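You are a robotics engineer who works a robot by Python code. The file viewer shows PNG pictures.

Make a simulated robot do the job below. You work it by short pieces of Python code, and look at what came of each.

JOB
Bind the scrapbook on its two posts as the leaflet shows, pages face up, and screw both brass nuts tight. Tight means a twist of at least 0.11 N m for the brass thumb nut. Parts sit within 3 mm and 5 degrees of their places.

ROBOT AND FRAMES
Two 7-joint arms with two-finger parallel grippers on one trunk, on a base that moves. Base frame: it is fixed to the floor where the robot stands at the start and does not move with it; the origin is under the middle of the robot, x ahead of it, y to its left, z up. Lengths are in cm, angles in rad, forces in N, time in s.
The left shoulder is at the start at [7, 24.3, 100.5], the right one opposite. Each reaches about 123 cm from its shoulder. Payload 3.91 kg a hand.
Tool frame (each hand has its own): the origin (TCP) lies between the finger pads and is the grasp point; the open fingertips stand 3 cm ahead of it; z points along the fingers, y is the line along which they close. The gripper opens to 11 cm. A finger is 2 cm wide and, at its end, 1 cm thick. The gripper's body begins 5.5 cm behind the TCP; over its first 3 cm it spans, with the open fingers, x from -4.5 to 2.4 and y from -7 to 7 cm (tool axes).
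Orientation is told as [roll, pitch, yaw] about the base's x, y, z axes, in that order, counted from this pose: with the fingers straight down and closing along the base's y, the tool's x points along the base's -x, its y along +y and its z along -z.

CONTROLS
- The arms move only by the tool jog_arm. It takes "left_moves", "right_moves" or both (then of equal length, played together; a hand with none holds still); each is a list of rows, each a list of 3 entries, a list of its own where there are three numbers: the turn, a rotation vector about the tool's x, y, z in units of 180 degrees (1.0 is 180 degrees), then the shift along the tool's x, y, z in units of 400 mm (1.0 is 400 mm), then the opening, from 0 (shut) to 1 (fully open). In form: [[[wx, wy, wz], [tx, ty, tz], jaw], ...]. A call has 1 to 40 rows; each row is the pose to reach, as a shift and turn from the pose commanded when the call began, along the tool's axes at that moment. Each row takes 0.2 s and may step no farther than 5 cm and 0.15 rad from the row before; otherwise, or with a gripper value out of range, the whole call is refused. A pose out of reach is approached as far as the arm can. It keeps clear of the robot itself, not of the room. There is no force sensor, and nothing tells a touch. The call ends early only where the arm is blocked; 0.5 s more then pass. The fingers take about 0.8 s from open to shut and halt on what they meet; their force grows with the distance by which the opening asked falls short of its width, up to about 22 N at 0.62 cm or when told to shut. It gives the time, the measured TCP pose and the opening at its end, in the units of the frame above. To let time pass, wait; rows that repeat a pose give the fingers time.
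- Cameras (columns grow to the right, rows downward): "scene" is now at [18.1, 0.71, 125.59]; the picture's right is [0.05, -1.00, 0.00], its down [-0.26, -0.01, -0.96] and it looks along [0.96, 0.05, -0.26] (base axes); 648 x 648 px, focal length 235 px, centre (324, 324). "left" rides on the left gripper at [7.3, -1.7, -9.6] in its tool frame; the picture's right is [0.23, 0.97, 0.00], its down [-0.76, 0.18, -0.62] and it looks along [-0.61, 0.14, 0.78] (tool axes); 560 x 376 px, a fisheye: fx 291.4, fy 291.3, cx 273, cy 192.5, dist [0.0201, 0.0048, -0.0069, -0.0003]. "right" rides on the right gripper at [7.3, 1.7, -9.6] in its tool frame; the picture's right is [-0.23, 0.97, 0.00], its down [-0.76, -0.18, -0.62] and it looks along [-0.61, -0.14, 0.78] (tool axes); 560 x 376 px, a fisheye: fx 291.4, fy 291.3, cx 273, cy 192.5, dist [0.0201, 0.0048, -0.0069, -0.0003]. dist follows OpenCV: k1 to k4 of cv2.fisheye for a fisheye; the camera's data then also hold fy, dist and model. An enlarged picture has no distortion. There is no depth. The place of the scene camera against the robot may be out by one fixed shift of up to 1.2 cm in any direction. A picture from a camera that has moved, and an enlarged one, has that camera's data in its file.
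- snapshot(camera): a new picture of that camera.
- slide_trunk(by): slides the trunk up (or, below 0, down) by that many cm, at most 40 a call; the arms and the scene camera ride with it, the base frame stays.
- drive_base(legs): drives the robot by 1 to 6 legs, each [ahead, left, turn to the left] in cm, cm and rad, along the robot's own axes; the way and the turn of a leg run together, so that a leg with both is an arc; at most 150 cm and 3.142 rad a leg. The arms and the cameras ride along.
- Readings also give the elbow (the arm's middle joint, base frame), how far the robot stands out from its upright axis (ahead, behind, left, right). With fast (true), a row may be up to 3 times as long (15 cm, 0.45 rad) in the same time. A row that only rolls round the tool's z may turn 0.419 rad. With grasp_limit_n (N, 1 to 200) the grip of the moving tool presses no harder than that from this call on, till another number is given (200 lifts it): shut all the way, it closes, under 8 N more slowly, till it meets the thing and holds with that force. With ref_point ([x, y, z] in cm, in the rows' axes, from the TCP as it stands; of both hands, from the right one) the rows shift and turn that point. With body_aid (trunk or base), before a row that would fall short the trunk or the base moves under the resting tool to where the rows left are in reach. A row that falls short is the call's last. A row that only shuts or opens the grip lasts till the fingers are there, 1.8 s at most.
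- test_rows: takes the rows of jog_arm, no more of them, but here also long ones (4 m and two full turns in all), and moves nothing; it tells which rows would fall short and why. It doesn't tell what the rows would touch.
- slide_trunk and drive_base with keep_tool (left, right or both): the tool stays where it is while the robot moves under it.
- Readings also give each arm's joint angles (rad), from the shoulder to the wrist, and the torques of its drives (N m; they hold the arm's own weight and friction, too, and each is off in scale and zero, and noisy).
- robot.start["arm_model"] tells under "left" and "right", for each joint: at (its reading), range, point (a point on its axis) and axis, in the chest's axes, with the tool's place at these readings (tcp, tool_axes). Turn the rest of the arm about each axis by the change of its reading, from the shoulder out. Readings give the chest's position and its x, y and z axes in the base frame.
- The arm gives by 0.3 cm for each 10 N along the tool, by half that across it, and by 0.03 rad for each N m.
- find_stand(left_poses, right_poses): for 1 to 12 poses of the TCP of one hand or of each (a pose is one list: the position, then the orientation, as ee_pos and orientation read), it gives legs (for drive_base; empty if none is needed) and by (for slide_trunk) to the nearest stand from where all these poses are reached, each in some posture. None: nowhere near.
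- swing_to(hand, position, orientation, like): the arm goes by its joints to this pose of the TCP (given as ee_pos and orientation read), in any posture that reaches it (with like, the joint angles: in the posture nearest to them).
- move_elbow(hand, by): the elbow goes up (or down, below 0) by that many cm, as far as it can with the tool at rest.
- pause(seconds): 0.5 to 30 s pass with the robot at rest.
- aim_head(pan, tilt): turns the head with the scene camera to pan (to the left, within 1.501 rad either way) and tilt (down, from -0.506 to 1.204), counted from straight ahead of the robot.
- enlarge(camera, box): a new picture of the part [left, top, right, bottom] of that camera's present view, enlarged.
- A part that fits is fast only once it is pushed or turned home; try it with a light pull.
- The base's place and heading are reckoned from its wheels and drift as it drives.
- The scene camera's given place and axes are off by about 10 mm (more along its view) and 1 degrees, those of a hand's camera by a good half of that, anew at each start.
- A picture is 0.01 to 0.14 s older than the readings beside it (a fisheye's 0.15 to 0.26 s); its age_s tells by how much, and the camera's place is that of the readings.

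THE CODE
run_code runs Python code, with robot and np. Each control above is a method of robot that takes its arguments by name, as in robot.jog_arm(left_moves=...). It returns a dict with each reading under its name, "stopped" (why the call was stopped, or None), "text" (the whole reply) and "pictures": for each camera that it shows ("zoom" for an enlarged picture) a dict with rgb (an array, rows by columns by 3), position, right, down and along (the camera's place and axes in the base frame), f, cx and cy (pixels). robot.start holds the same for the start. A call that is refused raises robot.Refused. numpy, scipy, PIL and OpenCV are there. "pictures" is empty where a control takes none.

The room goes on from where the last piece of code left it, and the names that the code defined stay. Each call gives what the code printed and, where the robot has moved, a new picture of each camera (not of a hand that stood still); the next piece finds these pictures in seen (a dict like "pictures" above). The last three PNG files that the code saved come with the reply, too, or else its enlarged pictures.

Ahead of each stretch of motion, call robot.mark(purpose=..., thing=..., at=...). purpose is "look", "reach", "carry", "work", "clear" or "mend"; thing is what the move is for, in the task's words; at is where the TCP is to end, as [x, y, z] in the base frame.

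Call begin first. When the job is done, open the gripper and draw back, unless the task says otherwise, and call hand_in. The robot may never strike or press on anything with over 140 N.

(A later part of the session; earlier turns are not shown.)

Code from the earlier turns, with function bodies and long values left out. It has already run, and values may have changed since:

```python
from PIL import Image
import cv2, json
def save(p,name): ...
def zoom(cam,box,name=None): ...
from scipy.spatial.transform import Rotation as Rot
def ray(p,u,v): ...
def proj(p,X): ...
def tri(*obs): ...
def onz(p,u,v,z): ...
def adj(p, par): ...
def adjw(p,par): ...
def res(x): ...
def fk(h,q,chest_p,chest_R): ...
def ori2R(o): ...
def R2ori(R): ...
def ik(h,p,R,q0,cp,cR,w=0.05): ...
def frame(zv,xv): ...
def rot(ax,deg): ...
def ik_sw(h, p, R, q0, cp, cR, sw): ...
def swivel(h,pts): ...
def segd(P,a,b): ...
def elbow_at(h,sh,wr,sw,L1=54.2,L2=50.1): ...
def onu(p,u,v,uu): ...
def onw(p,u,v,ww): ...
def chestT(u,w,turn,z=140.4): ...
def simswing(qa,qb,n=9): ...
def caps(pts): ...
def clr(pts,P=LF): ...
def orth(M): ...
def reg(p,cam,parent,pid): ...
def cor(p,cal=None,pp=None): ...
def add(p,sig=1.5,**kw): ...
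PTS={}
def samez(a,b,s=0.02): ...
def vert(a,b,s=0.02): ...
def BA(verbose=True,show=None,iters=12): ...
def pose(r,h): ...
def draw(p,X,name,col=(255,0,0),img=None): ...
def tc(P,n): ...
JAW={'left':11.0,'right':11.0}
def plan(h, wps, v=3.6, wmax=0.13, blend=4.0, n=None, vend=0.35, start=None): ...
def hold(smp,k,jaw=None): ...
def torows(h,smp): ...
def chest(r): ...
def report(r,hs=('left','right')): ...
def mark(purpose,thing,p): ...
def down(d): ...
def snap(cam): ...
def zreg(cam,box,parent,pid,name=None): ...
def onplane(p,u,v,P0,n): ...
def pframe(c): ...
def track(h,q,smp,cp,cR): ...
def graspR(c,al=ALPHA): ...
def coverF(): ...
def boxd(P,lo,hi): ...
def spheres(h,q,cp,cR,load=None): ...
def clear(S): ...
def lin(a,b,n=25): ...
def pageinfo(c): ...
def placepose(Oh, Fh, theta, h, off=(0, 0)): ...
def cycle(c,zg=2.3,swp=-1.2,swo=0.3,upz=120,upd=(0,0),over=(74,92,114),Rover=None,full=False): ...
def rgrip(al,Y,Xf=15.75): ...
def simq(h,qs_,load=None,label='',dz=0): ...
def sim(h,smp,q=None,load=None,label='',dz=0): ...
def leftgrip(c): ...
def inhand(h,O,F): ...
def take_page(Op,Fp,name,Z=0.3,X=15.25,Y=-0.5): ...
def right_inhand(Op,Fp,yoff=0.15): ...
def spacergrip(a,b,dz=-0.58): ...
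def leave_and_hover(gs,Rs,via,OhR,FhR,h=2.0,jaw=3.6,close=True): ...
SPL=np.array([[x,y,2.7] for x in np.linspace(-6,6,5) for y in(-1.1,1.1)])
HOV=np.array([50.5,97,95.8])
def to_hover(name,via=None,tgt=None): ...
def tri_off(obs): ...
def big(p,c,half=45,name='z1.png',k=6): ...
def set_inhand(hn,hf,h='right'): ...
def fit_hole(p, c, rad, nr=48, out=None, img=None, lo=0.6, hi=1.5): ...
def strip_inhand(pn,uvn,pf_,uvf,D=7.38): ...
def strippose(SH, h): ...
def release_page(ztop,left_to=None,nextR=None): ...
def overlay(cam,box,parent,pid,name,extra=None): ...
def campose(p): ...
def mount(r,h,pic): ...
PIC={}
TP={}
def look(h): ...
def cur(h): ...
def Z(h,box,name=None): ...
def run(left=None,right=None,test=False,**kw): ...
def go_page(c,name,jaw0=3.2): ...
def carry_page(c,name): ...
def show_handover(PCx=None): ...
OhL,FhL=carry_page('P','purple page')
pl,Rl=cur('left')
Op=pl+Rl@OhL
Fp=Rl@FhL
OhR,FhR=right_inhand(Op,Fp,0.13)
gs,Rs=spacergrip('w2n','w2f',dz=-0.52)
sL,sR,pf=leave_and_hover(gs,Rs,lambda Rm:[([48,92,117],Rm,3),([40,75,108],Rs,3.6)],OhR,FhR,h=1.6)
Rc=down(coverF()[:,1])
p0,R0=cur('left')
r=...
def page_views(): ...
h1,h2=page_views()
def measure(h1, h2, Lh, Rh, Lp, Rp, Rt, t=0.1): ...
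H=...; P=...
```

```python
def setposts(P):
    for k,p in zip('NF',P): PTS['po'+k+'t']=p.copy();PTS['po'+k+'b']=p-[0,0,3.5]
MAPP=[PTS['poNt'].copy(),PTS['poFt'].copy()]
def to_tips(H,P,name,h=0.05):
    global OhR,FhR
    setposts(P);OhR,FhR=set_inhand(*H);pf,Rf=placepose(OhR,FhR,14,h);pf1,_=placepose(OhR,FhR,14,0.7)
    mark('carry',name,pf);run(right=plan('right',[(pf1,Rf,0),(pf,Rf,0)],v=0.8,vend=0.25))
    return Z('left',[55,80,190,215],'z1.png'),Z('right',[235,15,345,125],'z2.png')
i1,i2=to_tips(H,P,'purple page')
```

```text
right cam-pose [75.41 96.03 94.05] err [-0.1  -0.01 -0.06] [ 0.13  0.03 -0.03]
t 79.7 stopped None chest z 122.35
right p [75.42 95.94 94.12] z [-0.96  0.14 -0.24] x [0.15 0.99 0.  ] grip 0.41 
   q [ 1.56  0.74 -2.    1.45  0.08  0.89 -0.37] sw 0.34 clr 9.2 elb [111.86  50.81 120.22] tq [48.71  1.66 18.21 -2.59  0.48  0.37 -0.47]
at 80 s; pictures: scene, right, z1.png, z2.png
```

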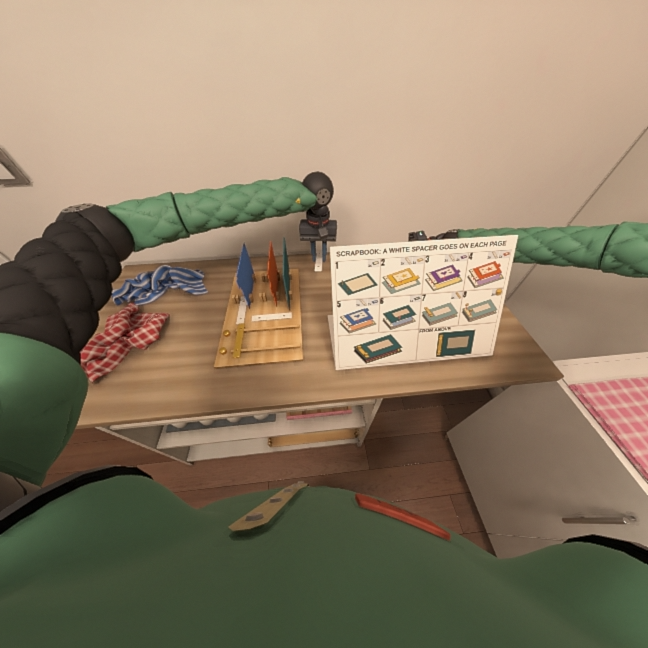

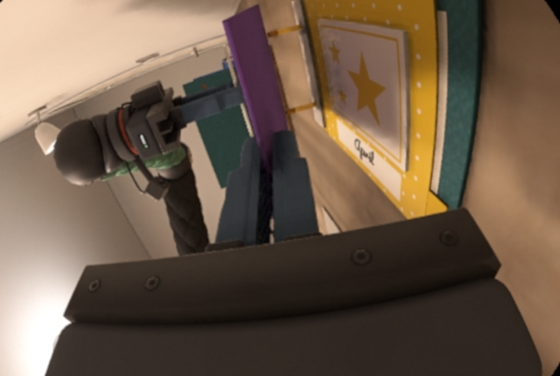

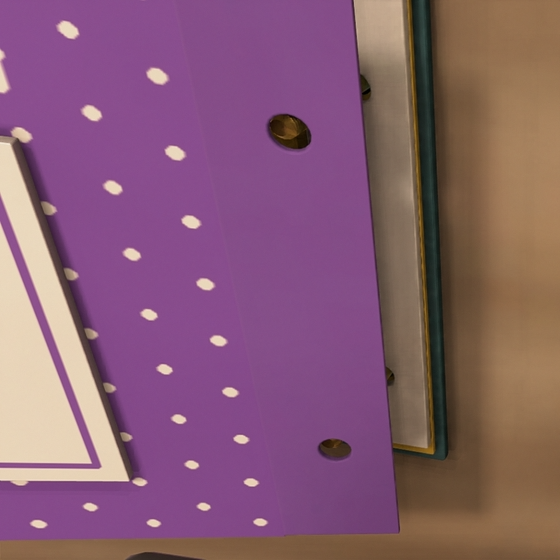

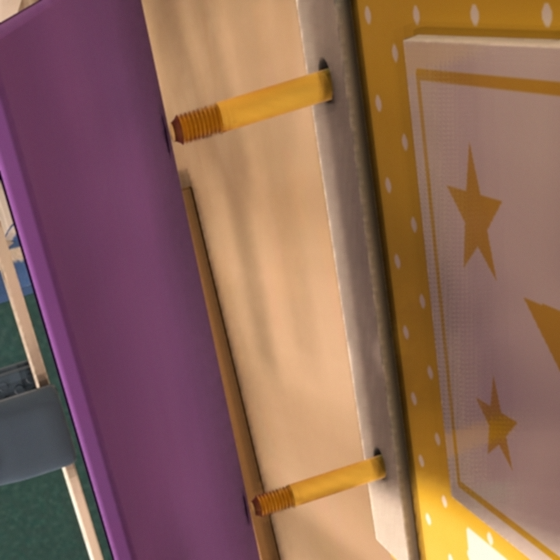

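```python
def insert(name,gap=0.2,off=(0,0),h=-1.4,th=17):
    global OhR,FhR
    Fc=coverF();H=[PTS['po'+k+'t']+[0,0,gap]+Fc[:,0]*off[0]+Fc[:,1]*off[1] for k in 'NF'];OhR,FhR=set_inhand(*H)
    pf1,Rf1=placepose(OhR,FhR,14,-0.4);pf,Rf=placepose(OhR,FhR,th,h);mark('carry',name,pf)
    run(right=plan('right',[(pf1,Rf1,0),(pf,Rf,0)],v=0.6,wmax=0.03,vend=0.25))
    return Z('left',[55,80,190,215],'z1.png')
j1=insert('purple page')
k1=Z('left',[255,40,348,133],'z2.png');k2=Z('left',[220,168,313,261],'z3.png')
```

```text
right cam-pose [75.42 96.14 93.66] err [0.22 0.08 0.46] [0.13 2.15 0.2 ]
t 80.8 stopped None chest z 122.28
right p [75.51 96.05 93.49] z [-0.96  0.14 -0.26] x [ 0.14  0.99 -0.  ] grip 0.54 
   q [ 1.56  0.73 -2.    1.44  0.06  0.89 -0.36] sw 0.34 clr 9.3 elb [111.7   50.82 120.15] tq [41.02 -1.07 11.19 -2.27 -1.39 -0.65 -0.38]
at 81 s; pictures: scene, right, z1.png, z2.png, z3.png
```

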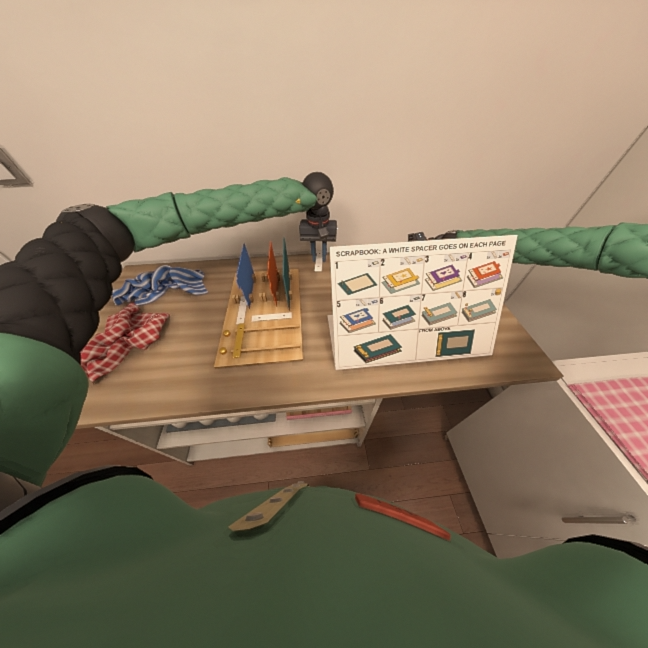

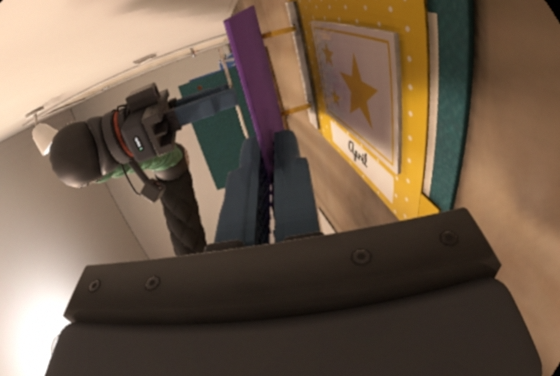

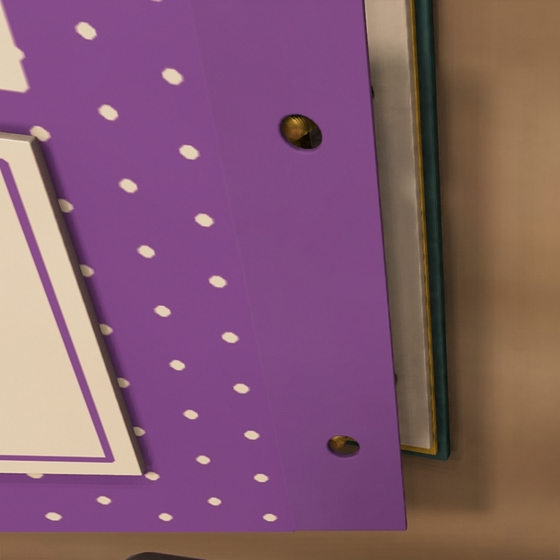

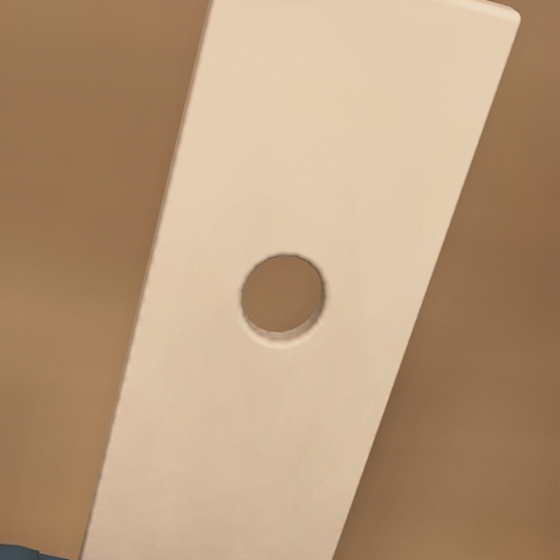

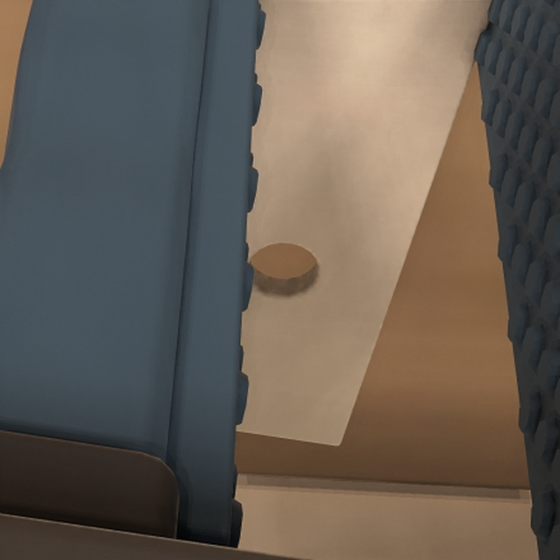

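```python
def holezoom(name='z1.png'):
    out=[];pics=[]
    for k in 'NF':
        row=[]
        for h in('left','right'):
            full=reg(PIC[h],h,PIC[h],PIC[h]['id']);u,v=proj(cor(full),PTS['po'+k+'t'])[0];u=int(np.clip(u,47,513));v=int(np.clip(v,47,329))
            p=Z(h,[u-46,v-46,u+46,v+46]);c=proj(cor(p),PTS['po'+k+'t'])[0].round().astype(int);c=np.clip(c,60,500);p['c0']=c-60
            row.append(cv2.resize(p['rgb'][c[1]-60:c[1]+60,c[0]-60:c[0]+60],None,fx=4,fy=4,interpolation=cv2.INTER_CUBIC));pics.append(p)
        out.append(np.hstack(row))
    im=np.vstack(out).astype(float);im=(255*(im/255)**0.7).astype(np.uint8);Image.fromarray(im).save(name);return pics
def hz(pics,i,x,y):
    p=pics[i];return p,p['c0'][0]+((x%480)+0.5)/4-0.5,p['c0'][1]+((y%480)+0.5)/4-0.5
HZ=holezoom()
```

```text
at 81 s; pictures: z1.png
```

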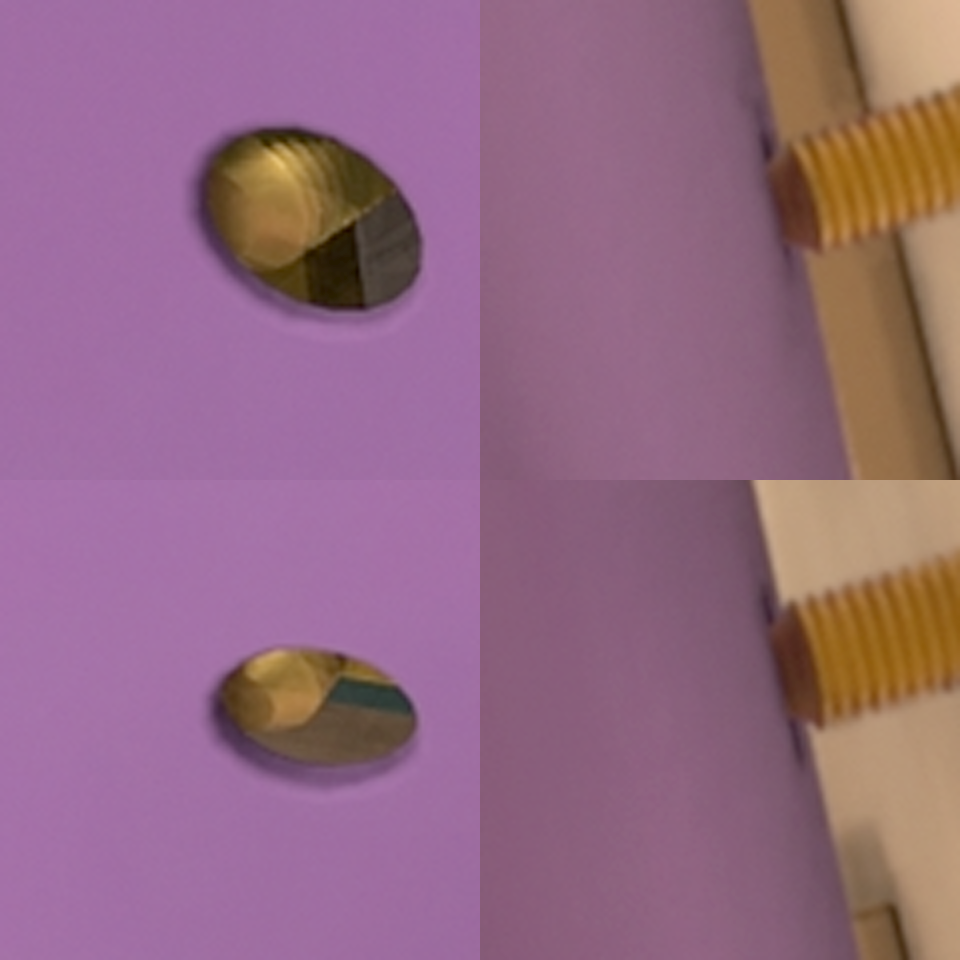

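```python
TP['right']=placepose(OhR,FhR,17,-1.4)
pf,Rf=placepose(OhR,FhR,14,0.2,off=(0.1,0));mark('mend','purple page',pf)
r=run(right=plan('right',[(pf,Rf,0)],v=0.8,wmax=0.03,vend=0.3))
HZ=holezoom()
```

```text
right cam-pose [75.5  96.08 94.12] err [-0.01  0.07  0.06] [-0.32 -0.35  0.22]
t 81.7 stopped None chest z 122.35
right p [75.74 96.   94.02] z [-0.96  0.14 -0.25] x [ 0.15  0.99 -0.  ] grip 0.39 
   q [ 1.56  0.74 -1.99  1.45  0.07  0.89 -0.36] sw 0.33 clr 9.4 elb [111.96  50.7  120.23] tq [49.11  0.76 18.05 -1.89  0.63  0.46 -0.4 ]
at 82 s; pictures: scene, right, z1.png
```

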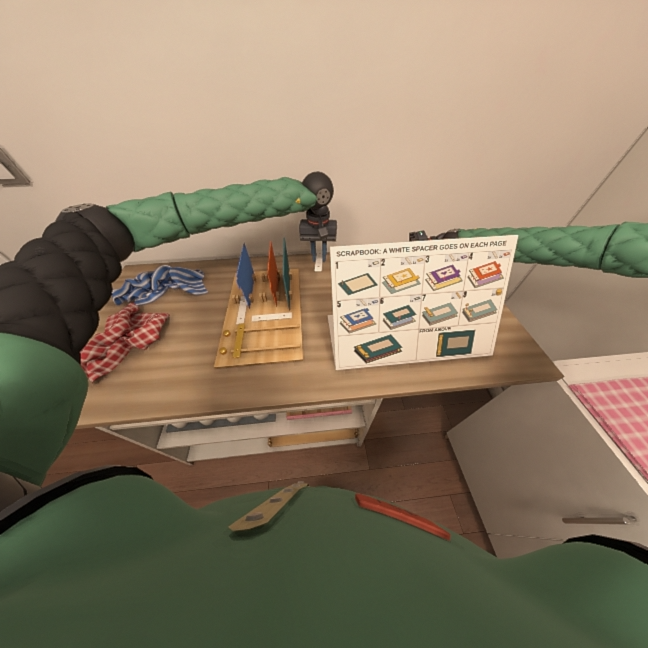

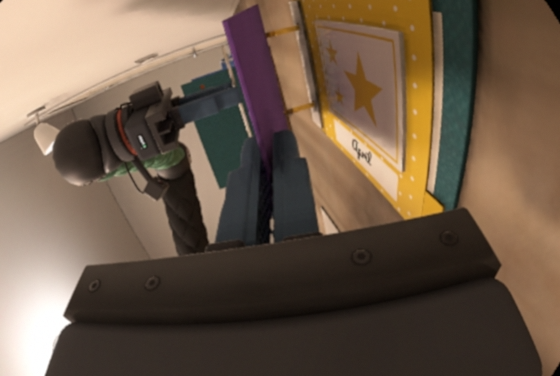

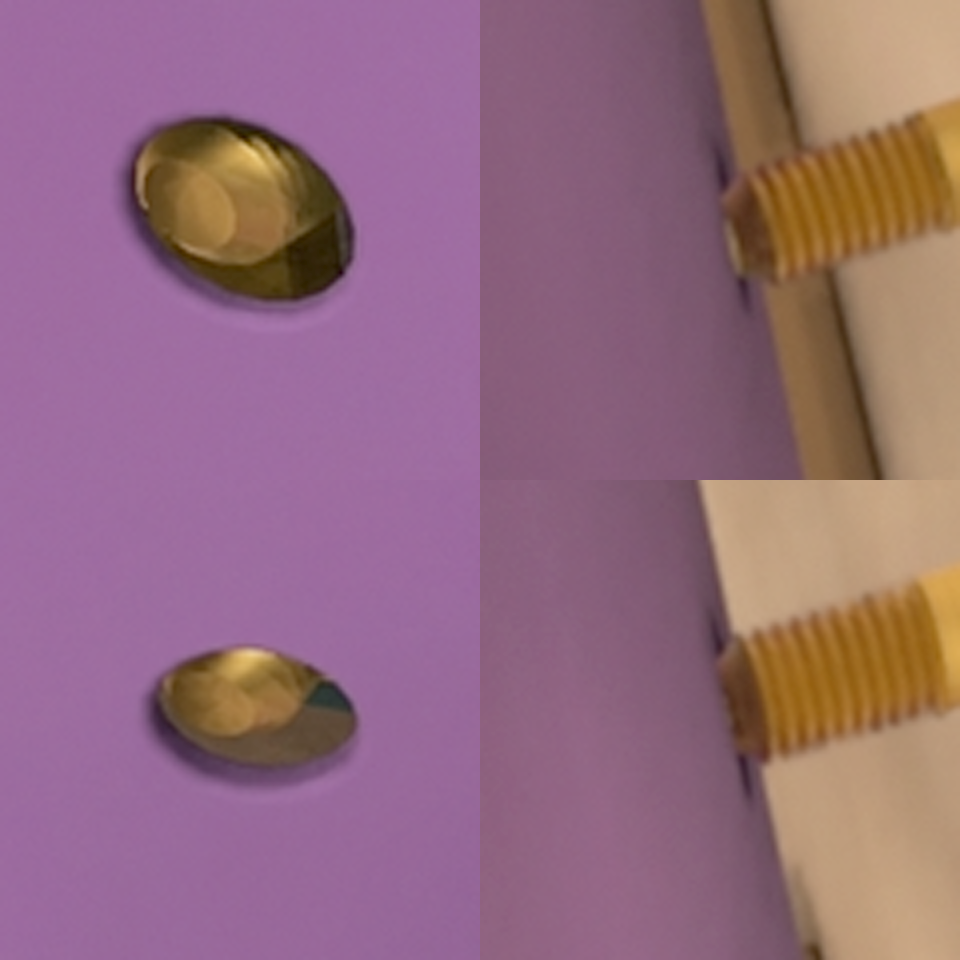

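```python
def fine(HZ,Lh,Lt,Rh,Rt,t=0.1):
    n_=(cur('right')[1]@FhR)[:,2]*t;Fc=coverF();H=[];P=[]
    for i in(0,1):
        h_=tri_off([(*hz(HZ,2*i,*Lh[i]),np.zeros(3)),(*hz(HZ,2*i+1,*Rh[i]),-n_)]);p_=tri_off([(*hz(HZ,2*i,*Lt[i]),np.zeros(3)),(*hz(HZ,2*i+1,*Rt[i]),np.zeros(3))])
        print('hole',*h_,'tip',*p_,'offset XYZ',(Fc.T@(h_[0]-p_[0])).round(3));H.append(h_[0]);P.append(p_[0])
    return H,P
H,P=fine(HZ,[(244,208),(258,706)],[(190,205),(219,705)],[(733,228),(733,705)],[(729,233),(726,706)])
```

```text
hole [60.89 95.03 90.12] [0.08 0.08] tip [61.09 95.05 90.08] [0.08 0.08] offset XYZ [-0.2  -0.06  0.04]
hole [ 62.01 102.33  90.09] [0.06 0.06] tip [ 62.17 102.34  90.06] [0.04 0.04] offset XYZ [-0.15 -0.04  0.03]
at 82 s; pictures: none, as the robot has not moved
```

```python
def nudge(H,P,name,down_=0.3,purpose='carry',up=0.08):
    p,R=cur('right');d=(P[0]+P[1]-H[0]-H[1])/2;d[2]=0
    smp=[(p+d*0.6+[0,0,up],R,0),(p+d+[0,0,up],R,0),(p+d-[0,0,down_*0.4],R,0),(p+d-[0,0,down_],R,0)]
    mark(purpose,name,smp[-1][0]);return run(right=smp)
r=nudge(H,P,'purple page',purpose='mend');HZ=holezoom()
```

```text
right cam-pose [75.67 95.95 93.84] err [-0.   -0.14  0.02] [ 0.12  0.27 -0.05]
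t 82.7 stopped None chest z 122.35
right p [75.93 96.01 93.84] z [-0.96  0.14 -0.24] x [ 0.15  0.99 -0.  ] grip 0.39 
   q [ 1.55  0.74 -1.99  1.44  0.07  0.9  -0.36] sw 0.33 clr 9.5 elb [111.95  50.68 119.95] tq [48.87  1.81 18.38 -2.48  0.62  0.44 -0.39]
at 83 s; pictures: scene, z1.png
```

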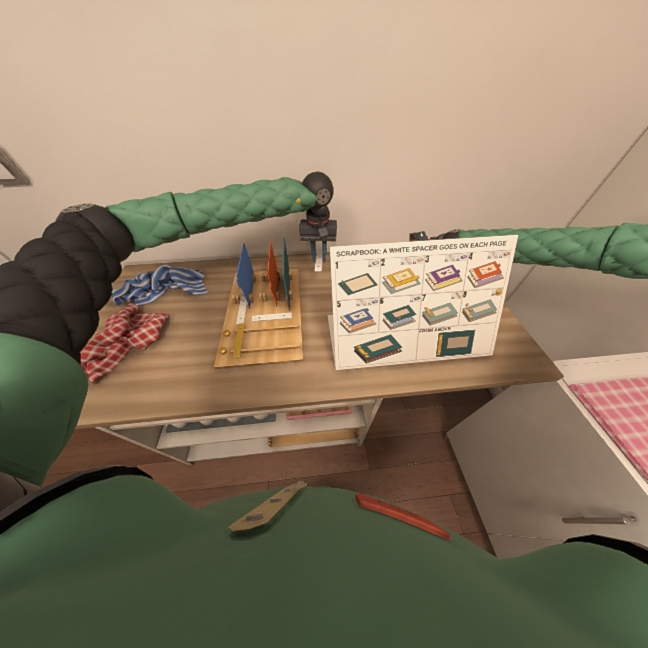

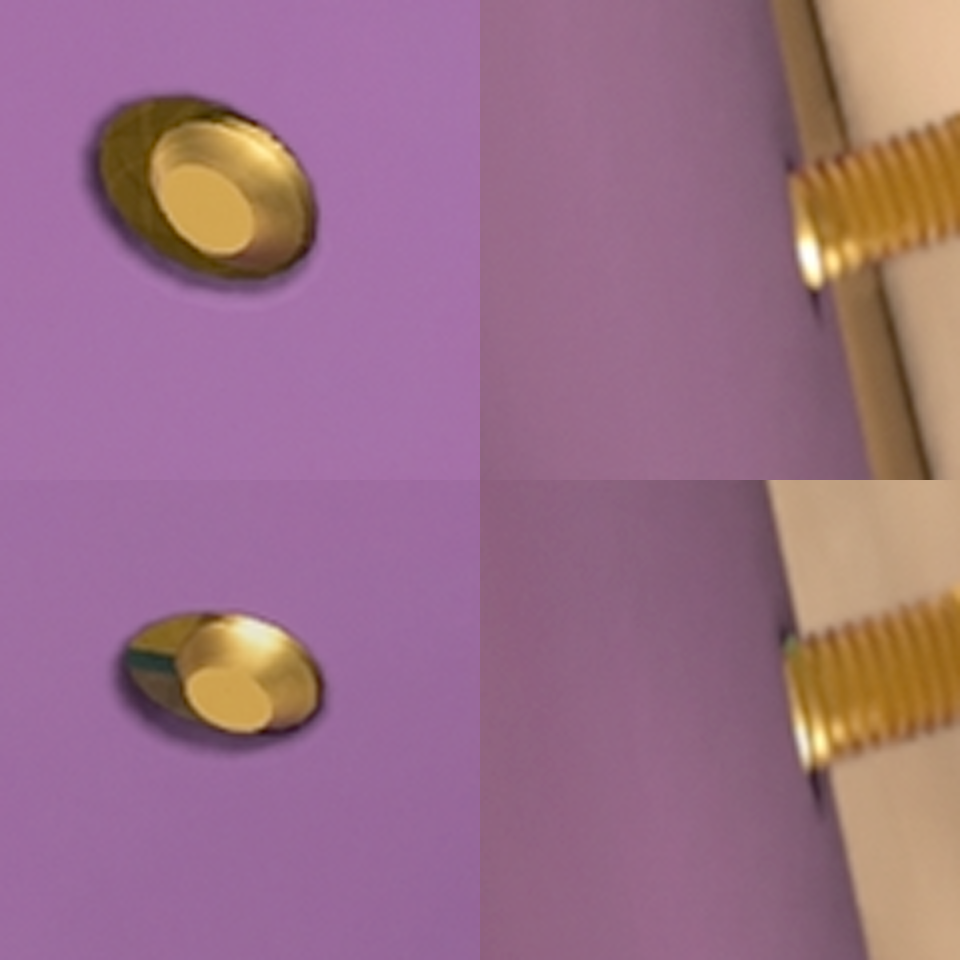

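```python
j1=insert('purple page',gap=-0.12,off=(0.06,0))
SH=strip_inhand(k1,(283,293),k2,(284,261));print(SH)
```

```text
right cam-pose [75.37 96.07 93.33] err [-0.04  0.07  0.06] [-0.1   0.04 -0.05]
t 83.8 stopped None chest z 122.35
right p [75.53 95.9  93.16] z [-0.95  0.14 -0.29] x [ 0.15  0.99 -0.01] grip 0.39 
   q [ 1.57  0.73 -2.02  1.45  0.03  0.87 -0.34] sw 0.35 clr 9.1 elb [111.67  51.04 120.75] tq [47.97 -0.02 18.71 -2.92  0.63  0.41 -0.4 ]
[array([ 3.9 , -0.07,  2.56]), array([-3.48, -0.08,  2.56])]
at 84 s; pictures: scene, right, z1.png
```

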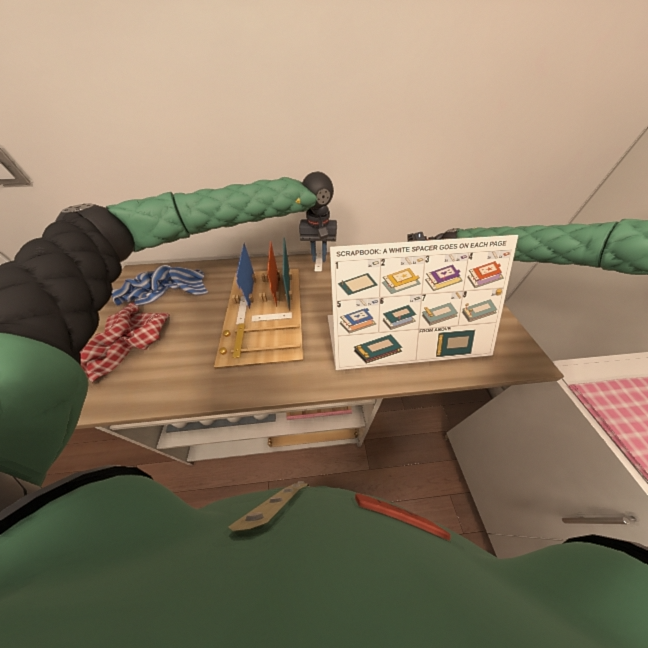

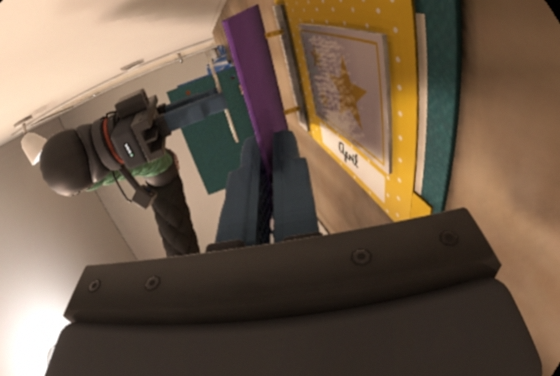

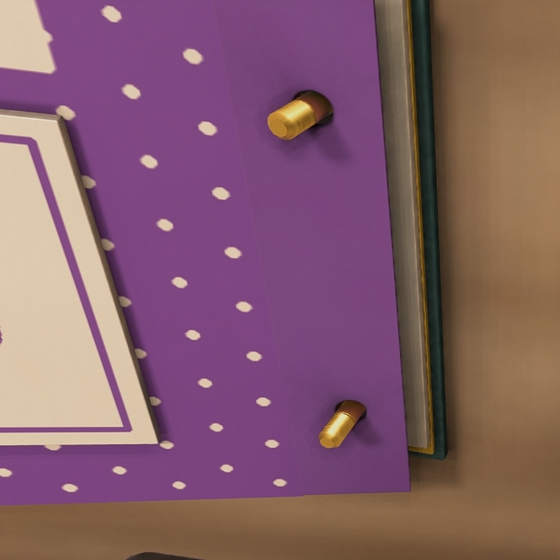

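```python
k1=Z('left',[255,40,348,133]);k2=Z('left',[220,168,313,261]);SH=strip_inhand(k1,(283,293),k2,(284,261));print(SH)
setposts(MAPP)
def release_and_strip(ztop,name,h=0.7,nextR=None):
    ps,Rs=strippose(SH,h);sR=release_page(ztop,nextR=nextR);p0,R0=cur('left')
    sL=[(p0,R0,0)]*9+plan('left',[(ps+[-2,0,1.5],Rs,0),(ps,Rs,0)],v=2.2)
    sim('right',sR);sim('left',sL,load=SPL);mark('clear',name,sR[-1][0]);return run(sL,sR)
r=release_and_strip(87.05,'purple page');HZ=holezoom()
```

```text
[array([ 3.88, -0.03,  2.56]), array([-3.5 , -0.03,  2.56])]
opening 8.257398733178254
 right 23 [leaf,wall,shelf,rack,table] [ 4.71  6.97 11.75 31.58  2.34]   sw -0.01 lim 0.53 q [ 1.38  0.8  -1.52  1.31 -0.07  1.26 -1.7 ]
 left 17 [leaf,wall,shelf,rack,table] [14.45  7.14 73.04  3.36  3.92] load [24.6   6.47 85.3   8.64  4.72] sw -0.09 lim 0.44 q [ 1.4   0.41 -1.51  1.45 -1.72  1.55 -2.04]
left cam-pose [61.15 98.66 93.26] err [-0.21 -0.17 -0.06] [-0.07 -0.06 -0.03]
right cam-pose [ 83.12  95.78 107.9 ] err [ 0.12 -0.22 -0.2 ] [-0.15  0.39  0.06]
t 89.7 stopped None chest z 122.05
left p [60.98 98.65 93.29] z [-0.  0. -1.] x [-0.14 -0.99 -0.  ] grip 2.11 
   q [ 1.41  0.43 -1.5   1.49 -1.72  1.55 -2.01] sw -0.09 clr 20.5 elb [ 14.39  79.42 114.43] tq [42.21 -2.85 25.   -4.49  0.07 -0.43  0.42]
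right p [ 83.28  96.   107.82] z [-1.   -0.    0.01] x [0.01 0.   1.  ] grip 2.96 
   q [ 1.4   0.82 -1.54  1.34 -0.06  1.25 -1.7 ] sw 0.00 clr 14.5 elb [114.41  47.03 115.05] tq [47.96  4.47 19.18  0.01  0.75  0.17 -0.39]
at 90 s; pictures: scene, right, left, z1.png
```

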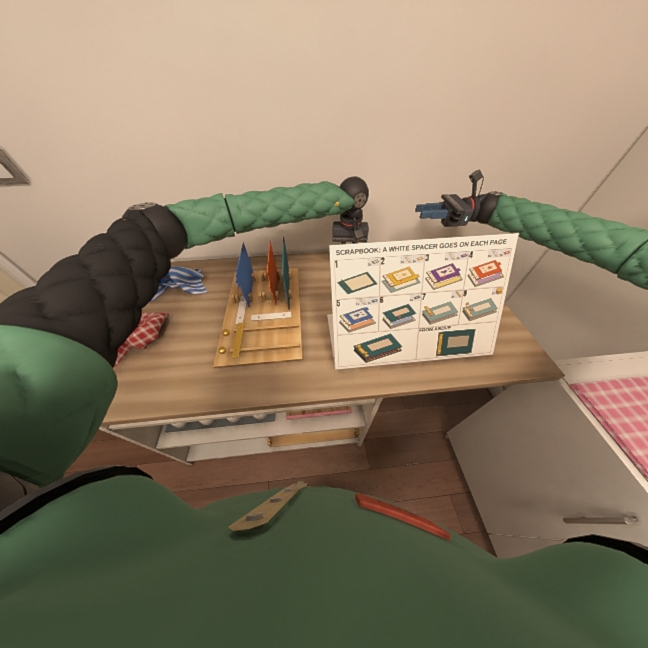

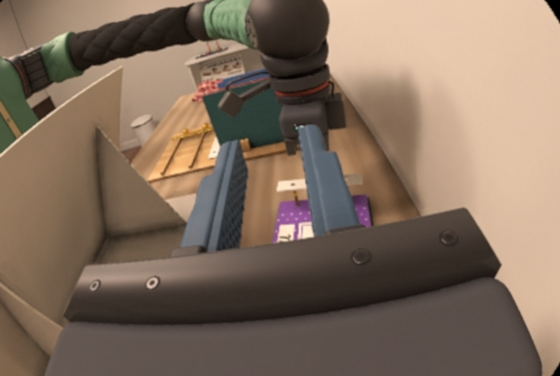

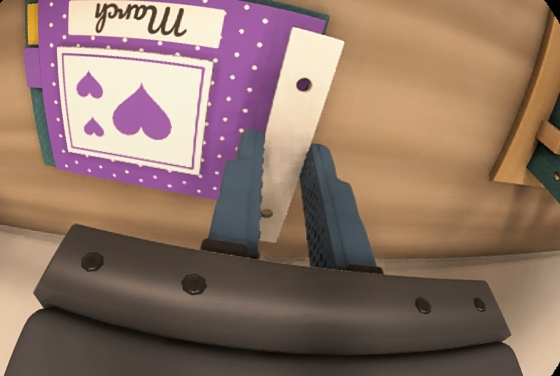

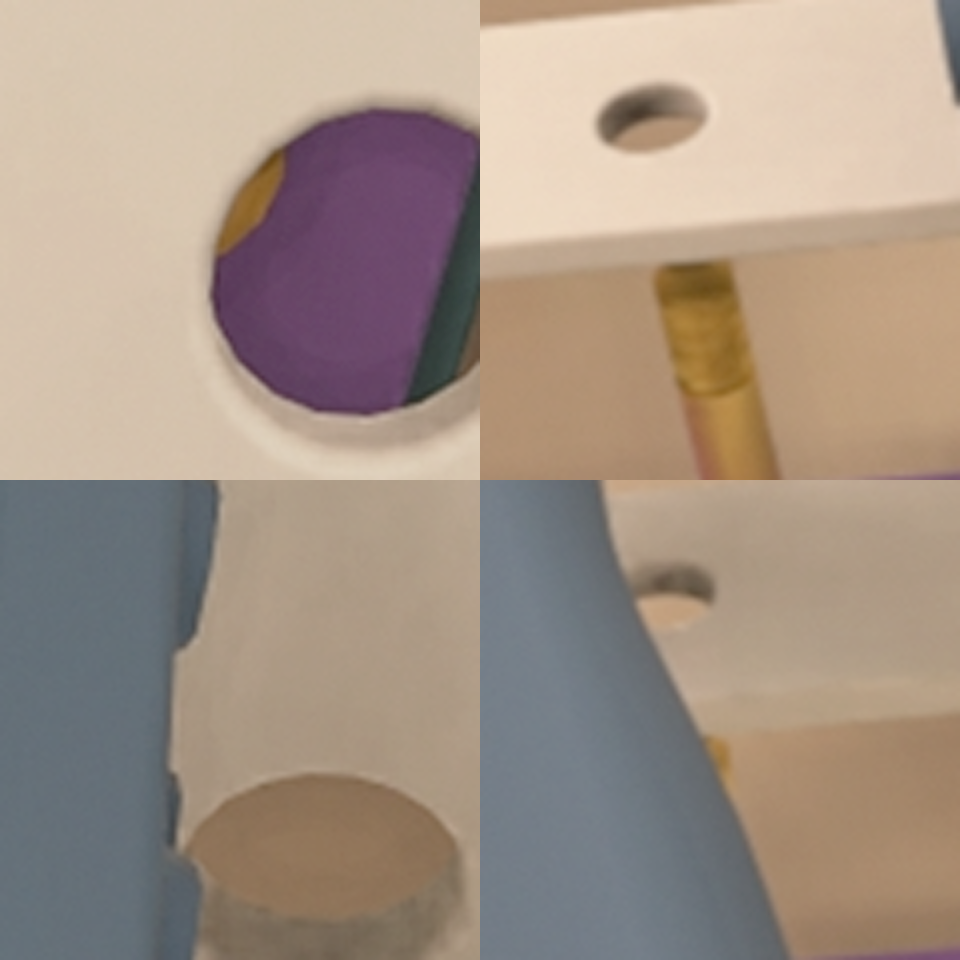

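```python
def strip_offset(HZ,Lh,Ls,Rh,Rs_):
    # L/R: hole centre (left: see-through centre; right: top ellipse) and the post's shoulder centre
    h_=tri_off([(*hz(HZ,0,*Lh),np.zeros(3)),(*hz(HZ,1,*Rh),np.array([0,0,0.15]))]);p_=tri_off([(*hz(HZ,0,*Ls),np.zeros(3)),(*hz(HZ,1,*Rs_),np.zeros(3))])
    print('hole',*h_,'shoulder',*p_,'move',(p_[0]-h_[0]).round(3));return p_[0]-h_[0]
d=strip_offset(HZ,(380,262),(160,135),(652,117),(694,280))
im=np.array(Image.open('z1.png'));cv2.circle(im,(160,135),131,(255,0,0),1);Image.fromarray(im[:480,:480]).save('z2.png')
```

```text
hole [60.66 94.76 90.79] [0.03 0.03] shoulder [61.04 94.8  89.97] [0.01 0.01] move [ 0.38  0.04 -0.82]
at 90 s; pictures: z2.png
```

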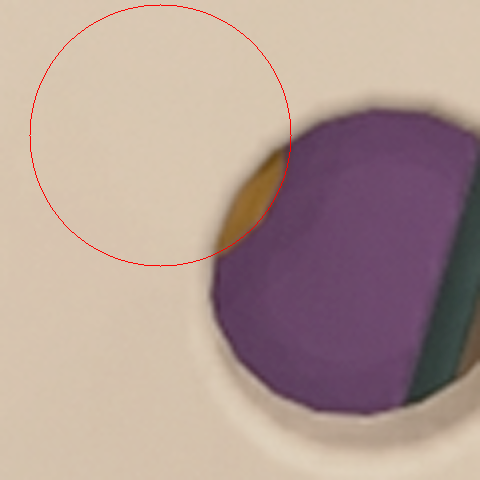

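```python
def lmove(d,name,purpose='carry',n=3,dyaw=0):
    p,R=cur('left');d=np.array(d,float);R2=rot([0,0,1],dyaw)@R if dyaw else R
    smp=[(p+np.r_[d[:2]*min(1,(i+1)/(n-1)),d[2]*((i+1)/n)**1.5],R2,0) for i in range(n)];mark(purpose,name,smp[-1][0]);return run(left=smp)
r=lmove([0.38,0.04,-0.42],'white spacer');HZ=holezoom()
```

```text
left cam-pose [61.4  98.86 93.02] err [-0.13  0.17  0.19] [0.04 0.01 0.01]
t 91.2 stopped None chest z 122.05
left p [61.41 98.68 92.96] z [-0.  0. -1.] x [-0.14 -0.99 -0.  ] grip 2.11 
   q [ 1.41  0.42 -1.5   1.49 -1.73  1.55 -2.01] sw -0.09 clr 20.5 elb [ 14.7   79.43 114.21] tq [40.14 -3.87 25.52 -5.08  0.08 -0.63  0.08]
at 91 s; pictures: scene, right, left, z1.png
```

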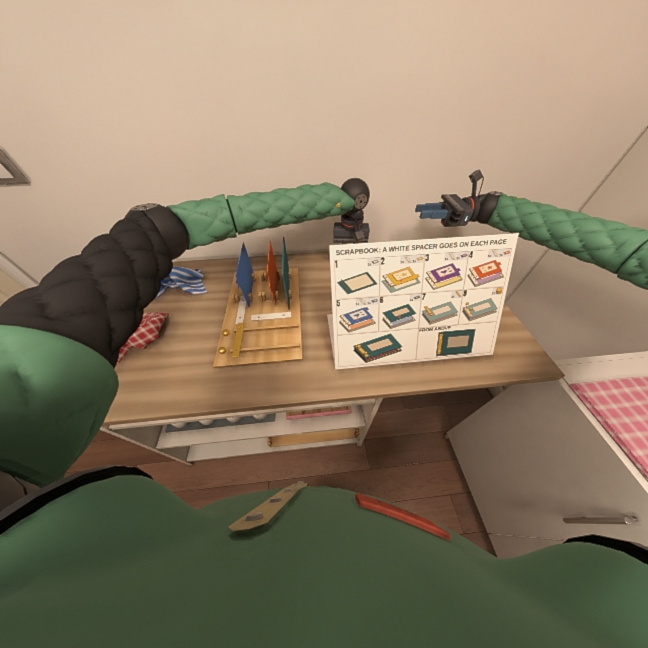

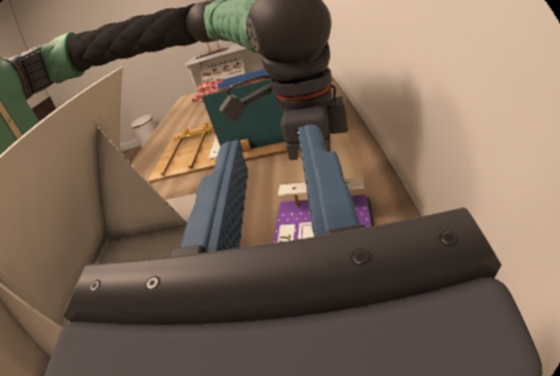

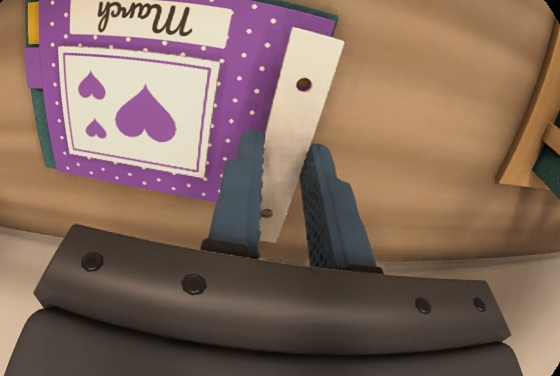

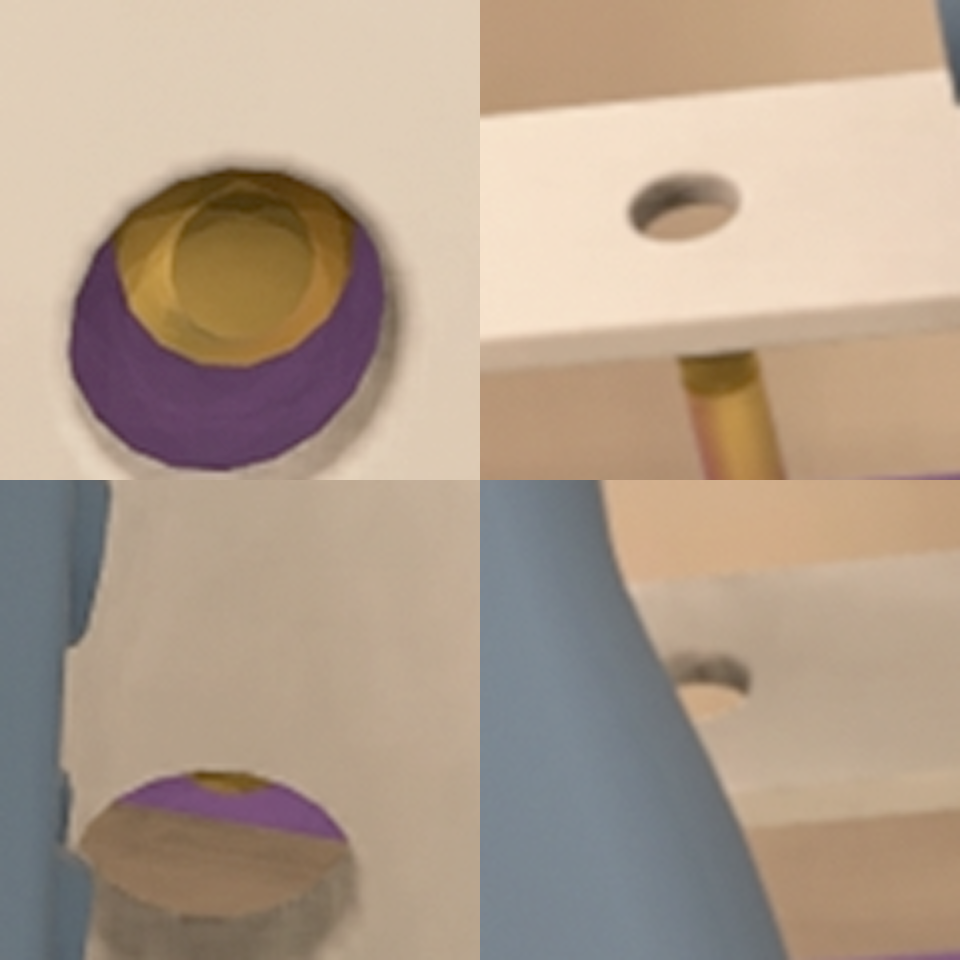

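```python
def strip_down(d,dz,name):
    p,R=cur('left');d=np.r_[d,0];smp=plan('left',[(p+d+[0,0,-0.12],R,0),(p+d+[0,0,dz],R,0)],v=0.8,vend=0.3,blend=0.1)
    smp=[(p+d+[0,0,-0.05],R,0)]+smp;mark('carry',name,smp[-1][0]);r=run(left=smp);Z('left',[215,50,385,250],'z1.png');return r
r=strip_down([-0.04,0.0],-2.5,'white spacer')
```

```text
left cam-pose [61.45 98.84 90.39] err [ 0.1  -0.02 -0.14] [-0.12  0.01 -0.  ]
t 92.8 stopped None chest z 122.05
left p [61.38 98.78 90.44] z [-0.  0. -1.] x [-0.14 -0.99 -0.  ] grip 2.11 
   q [ 1.39  0.42 -1.52  1.48 -1.75  1.52 -2.02] sw -0.09 clr 20.5 elb [ 14.82  79.26 113.05] tq [41.7  -3.21 25.31 -3.47  0.01 -0.43  0.28]
at 93 s; pictures: scene, left, z1.png
```

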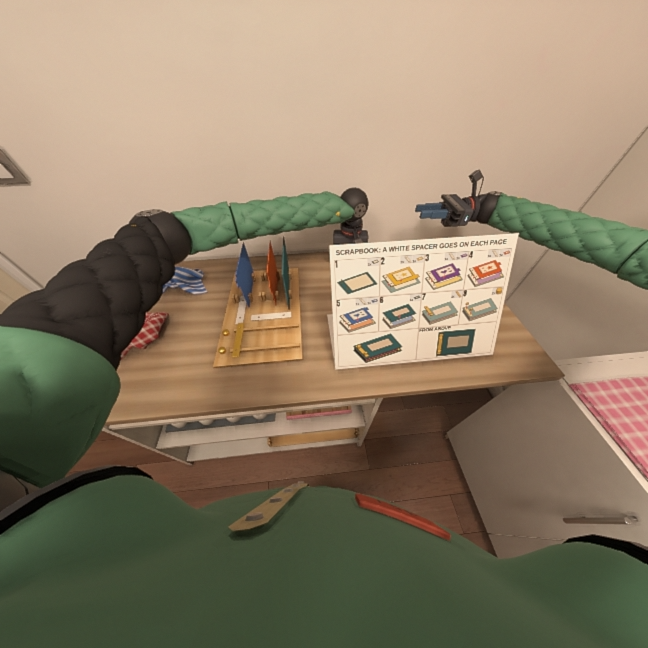

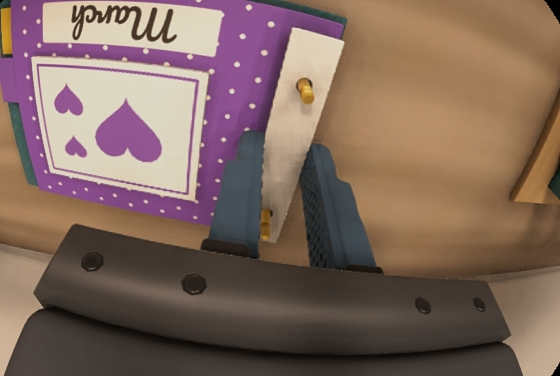

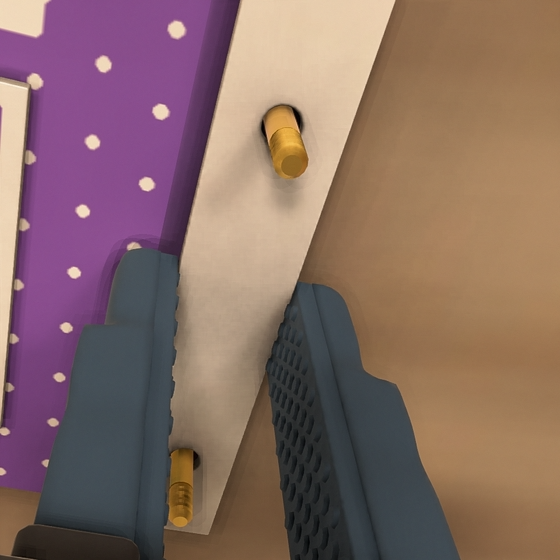

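```python
r=go_page('O','orange page');k2=Z('right',[270,160,380,270],'z3.png')
assert 0.04<r['left_grip_width']<0.25
OhL,FhL=carry_page('O','orange page');Op,Fp,e1,e2=show_handover()
```

```text
left 16 [leaf,wall,shelf,rack,table] [11.39  7.1  71.86 -1.5   0.99]   sw -0.08 lim 0.31 q [ 1.43  0.92 -1.43  1.93 -1.64  1.62 -1.91]
left cam-pose [ 35.66  90.54 101.28] err [-0.04 -0.03 -0.01] [ 0.18 -0.45 -0.12]
t 97.1 stopped None chest z 122.21
left p [ 35.59  90.28 101.21] z [ 0.01  0.   -1.  ] x [ 0.01 -1.   -0.  ] grip 0.09 
   q [ 1.43  0.93 -1.42  1.96 -1.64  1.63 -1.9 ] sw -0.09 clr 24.6 elb [-10.52  69.18 117.98] tq [30.25 -0.59 26.14 -4.67  0.05 -0.15  0.01]
 left 20 [leaf,wall,shelf,rack,table] [14.71  8.34 60.44 -1.5  13.1 ] load [10.49 11.63 63.56  0.    2.21] sw -0.08 lim 0.21 q [ 1.65  0.31 -1.43  1.42 -1.52  1.75 -0.25]
left cam-pose [ 66.71  95.76 116.55] err [-0.31 -0.24 -0.24] [0.03 0.59 0.03]
t 101.5 stopped None chest z 122.51
left p [ 67.05  95.96 116.64] z [-0.02 -0.   -1.  ] x [ 1.    0.   -0.02] grip 0.13 
   q [ 1.66  0.33 -1.43  1.45 -1.52  1.76 -0.23] sw -0.08 clr 26.7 elb [ 20.07  80.37 127.65] tq [42.09 -4.19 24.3  -7.78 -0.12 -0.48  0.25]
at 102 s; pictures: scene, left, z3.png, z1.png, z2.png
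```

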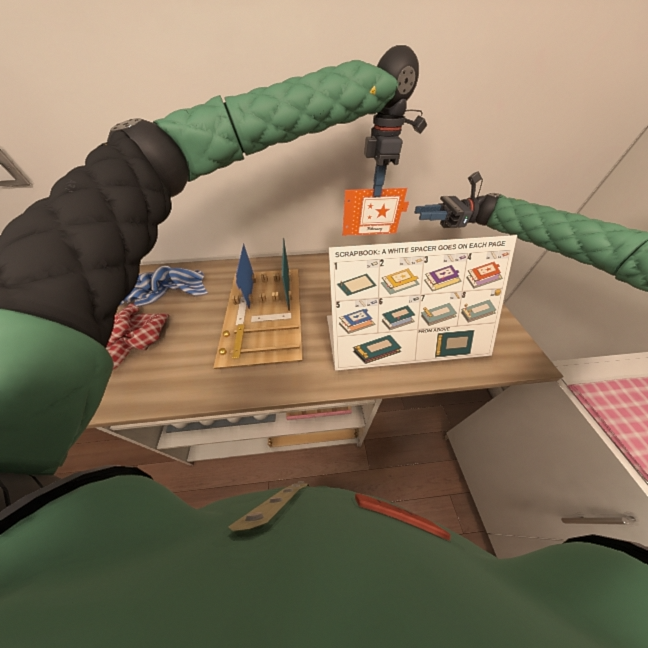

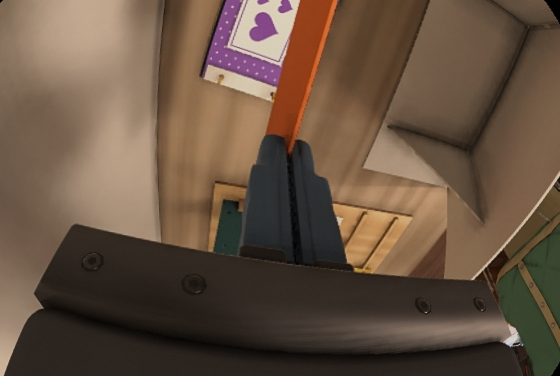

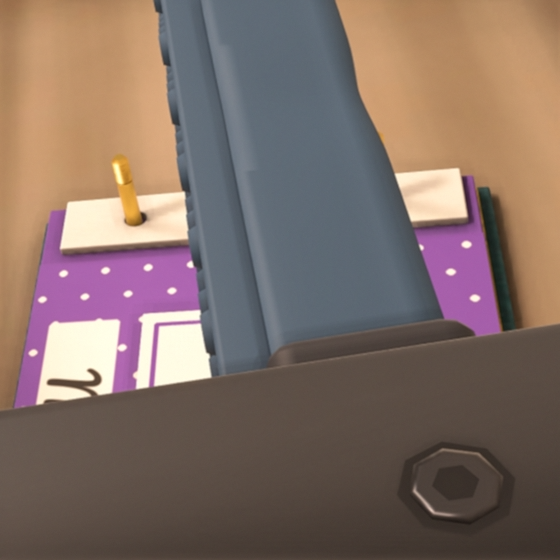

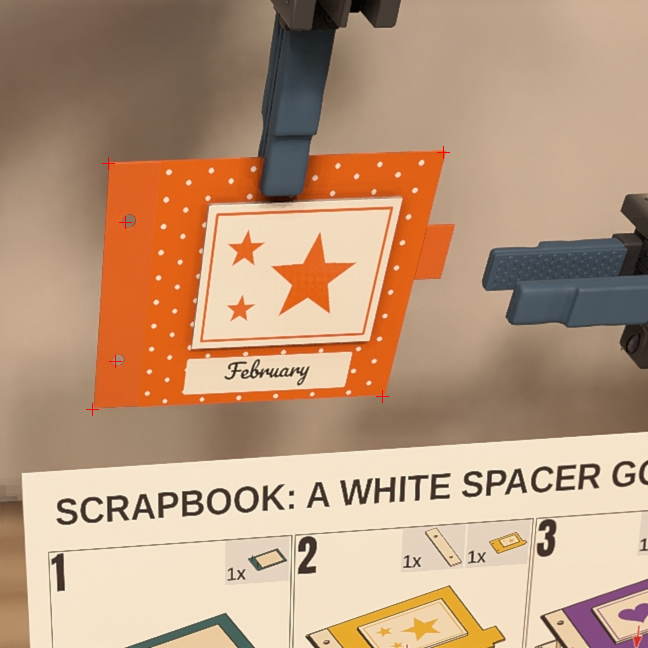

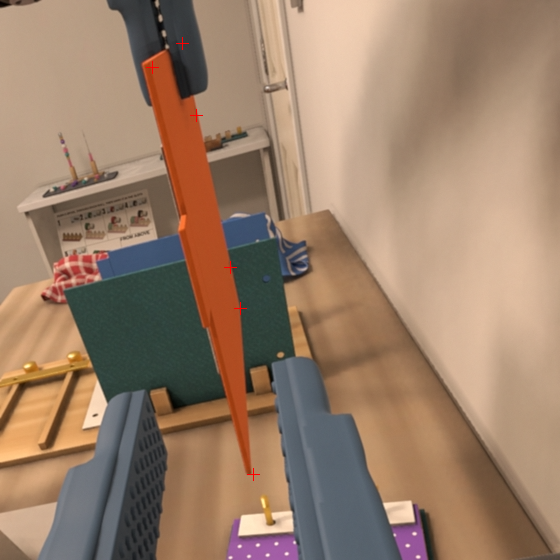

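```python
r=take_page(Op,Fp,'orange page',Z=0.25)
assert 0.25<r['right_grip_width']<0.55
pl,Rl=cur('left');Op=pl+Rl@OhL;Fp=Rl@FhL;OhR,FhR=right_inhand(Op,Fp,0.13);OhR[2]-=0.2;print(OhR)
LAM=24
d4=PTS['w4f']-PTS['w4n'];d4[2]=0;d4/=np.linalg.norm(d4);l_=np.radians(LAM)
R4=frame(d4*np.sin(l_)+[0,0,-np.cos(l_)],-d4);corner=PTS['w4n']+d4*0.0;corner[2]=PTS['w4n'][2]-0.3
g4=corner-R4@[1,0,3];print(g4)
def leave_and_hover2(wps,OhR,FhR,h=1.6,th=14):
    p0,R0=cur('left');JAW['left']=2.5
    sL=[(p0,R0,2.5)]+plan('left',[(p0+[0,0,3.5],R0,2.5)]+wps,blend=4,v=4.2)
    pf,Rf=placepose(OhR,FhR,th,h);pr,Rr=cur('right')
    sR=[(pr,Rr,0)]*4+plan('right',[(pf+[0,0,4],Rf,0),(pf,Rf,0)],v=3,wmax=0.11)
    load=np.array([OhR+FhR@[x,y,0] for x in np.linspace(-1.2,15.8,7) for y in np.linspace(-6.8,6.8,5)])
    sim('left',sL);sim('right',sR,load=load);return sL,sR,pf
def half(Ra,Rb,t=0.5): return Rot.from_rotvec(t*Rot.from_matrix(Rb@Ra.T).as_rotvec()).as_matrix()@Ra
sL,sR,pf=leave_and_hover2([([46,91,117],half(cur('left')[1],R4),3),([27,75,108],R4,3.3),(g4+[0,0,2.5],R4,3.3)],OhR,FhR)
```

```text
right cam-pose [ 74.47  95.58 107.84] err [-0.08  0.07 -0.24] [ 0.19 -0.42  0.27]
t 103.9 stopped None chest z 122.55
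right p [ 74.7   95.73 107.8 ] z [-1.   -0.01  0.  ] x [ 0. -0.  1.] grip 0.41 
   q [ 1.38  0.77 -1.52  1.44 -0.08  1.11 -1.7 ] sw -0.02 clr 9.1 elb [112.58  49.11 114.52] tq [49.22  3.79 19.06  1.28  0.67  0.1  -0.39]
[ 0.89  0.13 14.85]
[25.61 77.72 90.09]
 left 21 [leaf,wall,shelf,rack,table] [ 9.58  8.64 60.19 -0.03  3.37]   sw 0.08 lim 0.05 q [ 1.4   1.24 -1.69  2.38 -2.24  1.36 -1.67]
 right 23 [leaf,wall,shelf,rack,table] [ 4.3   6.92 12.09 31.2   4.01] load [20.54  5.81 64.27 18.01  5.47] sw 0.36 lim 0.53 q [ 1.58  0.72 -2.03  1.42  0.1   0.92 -0.37]
at 104 s; pictures: scene, right
```

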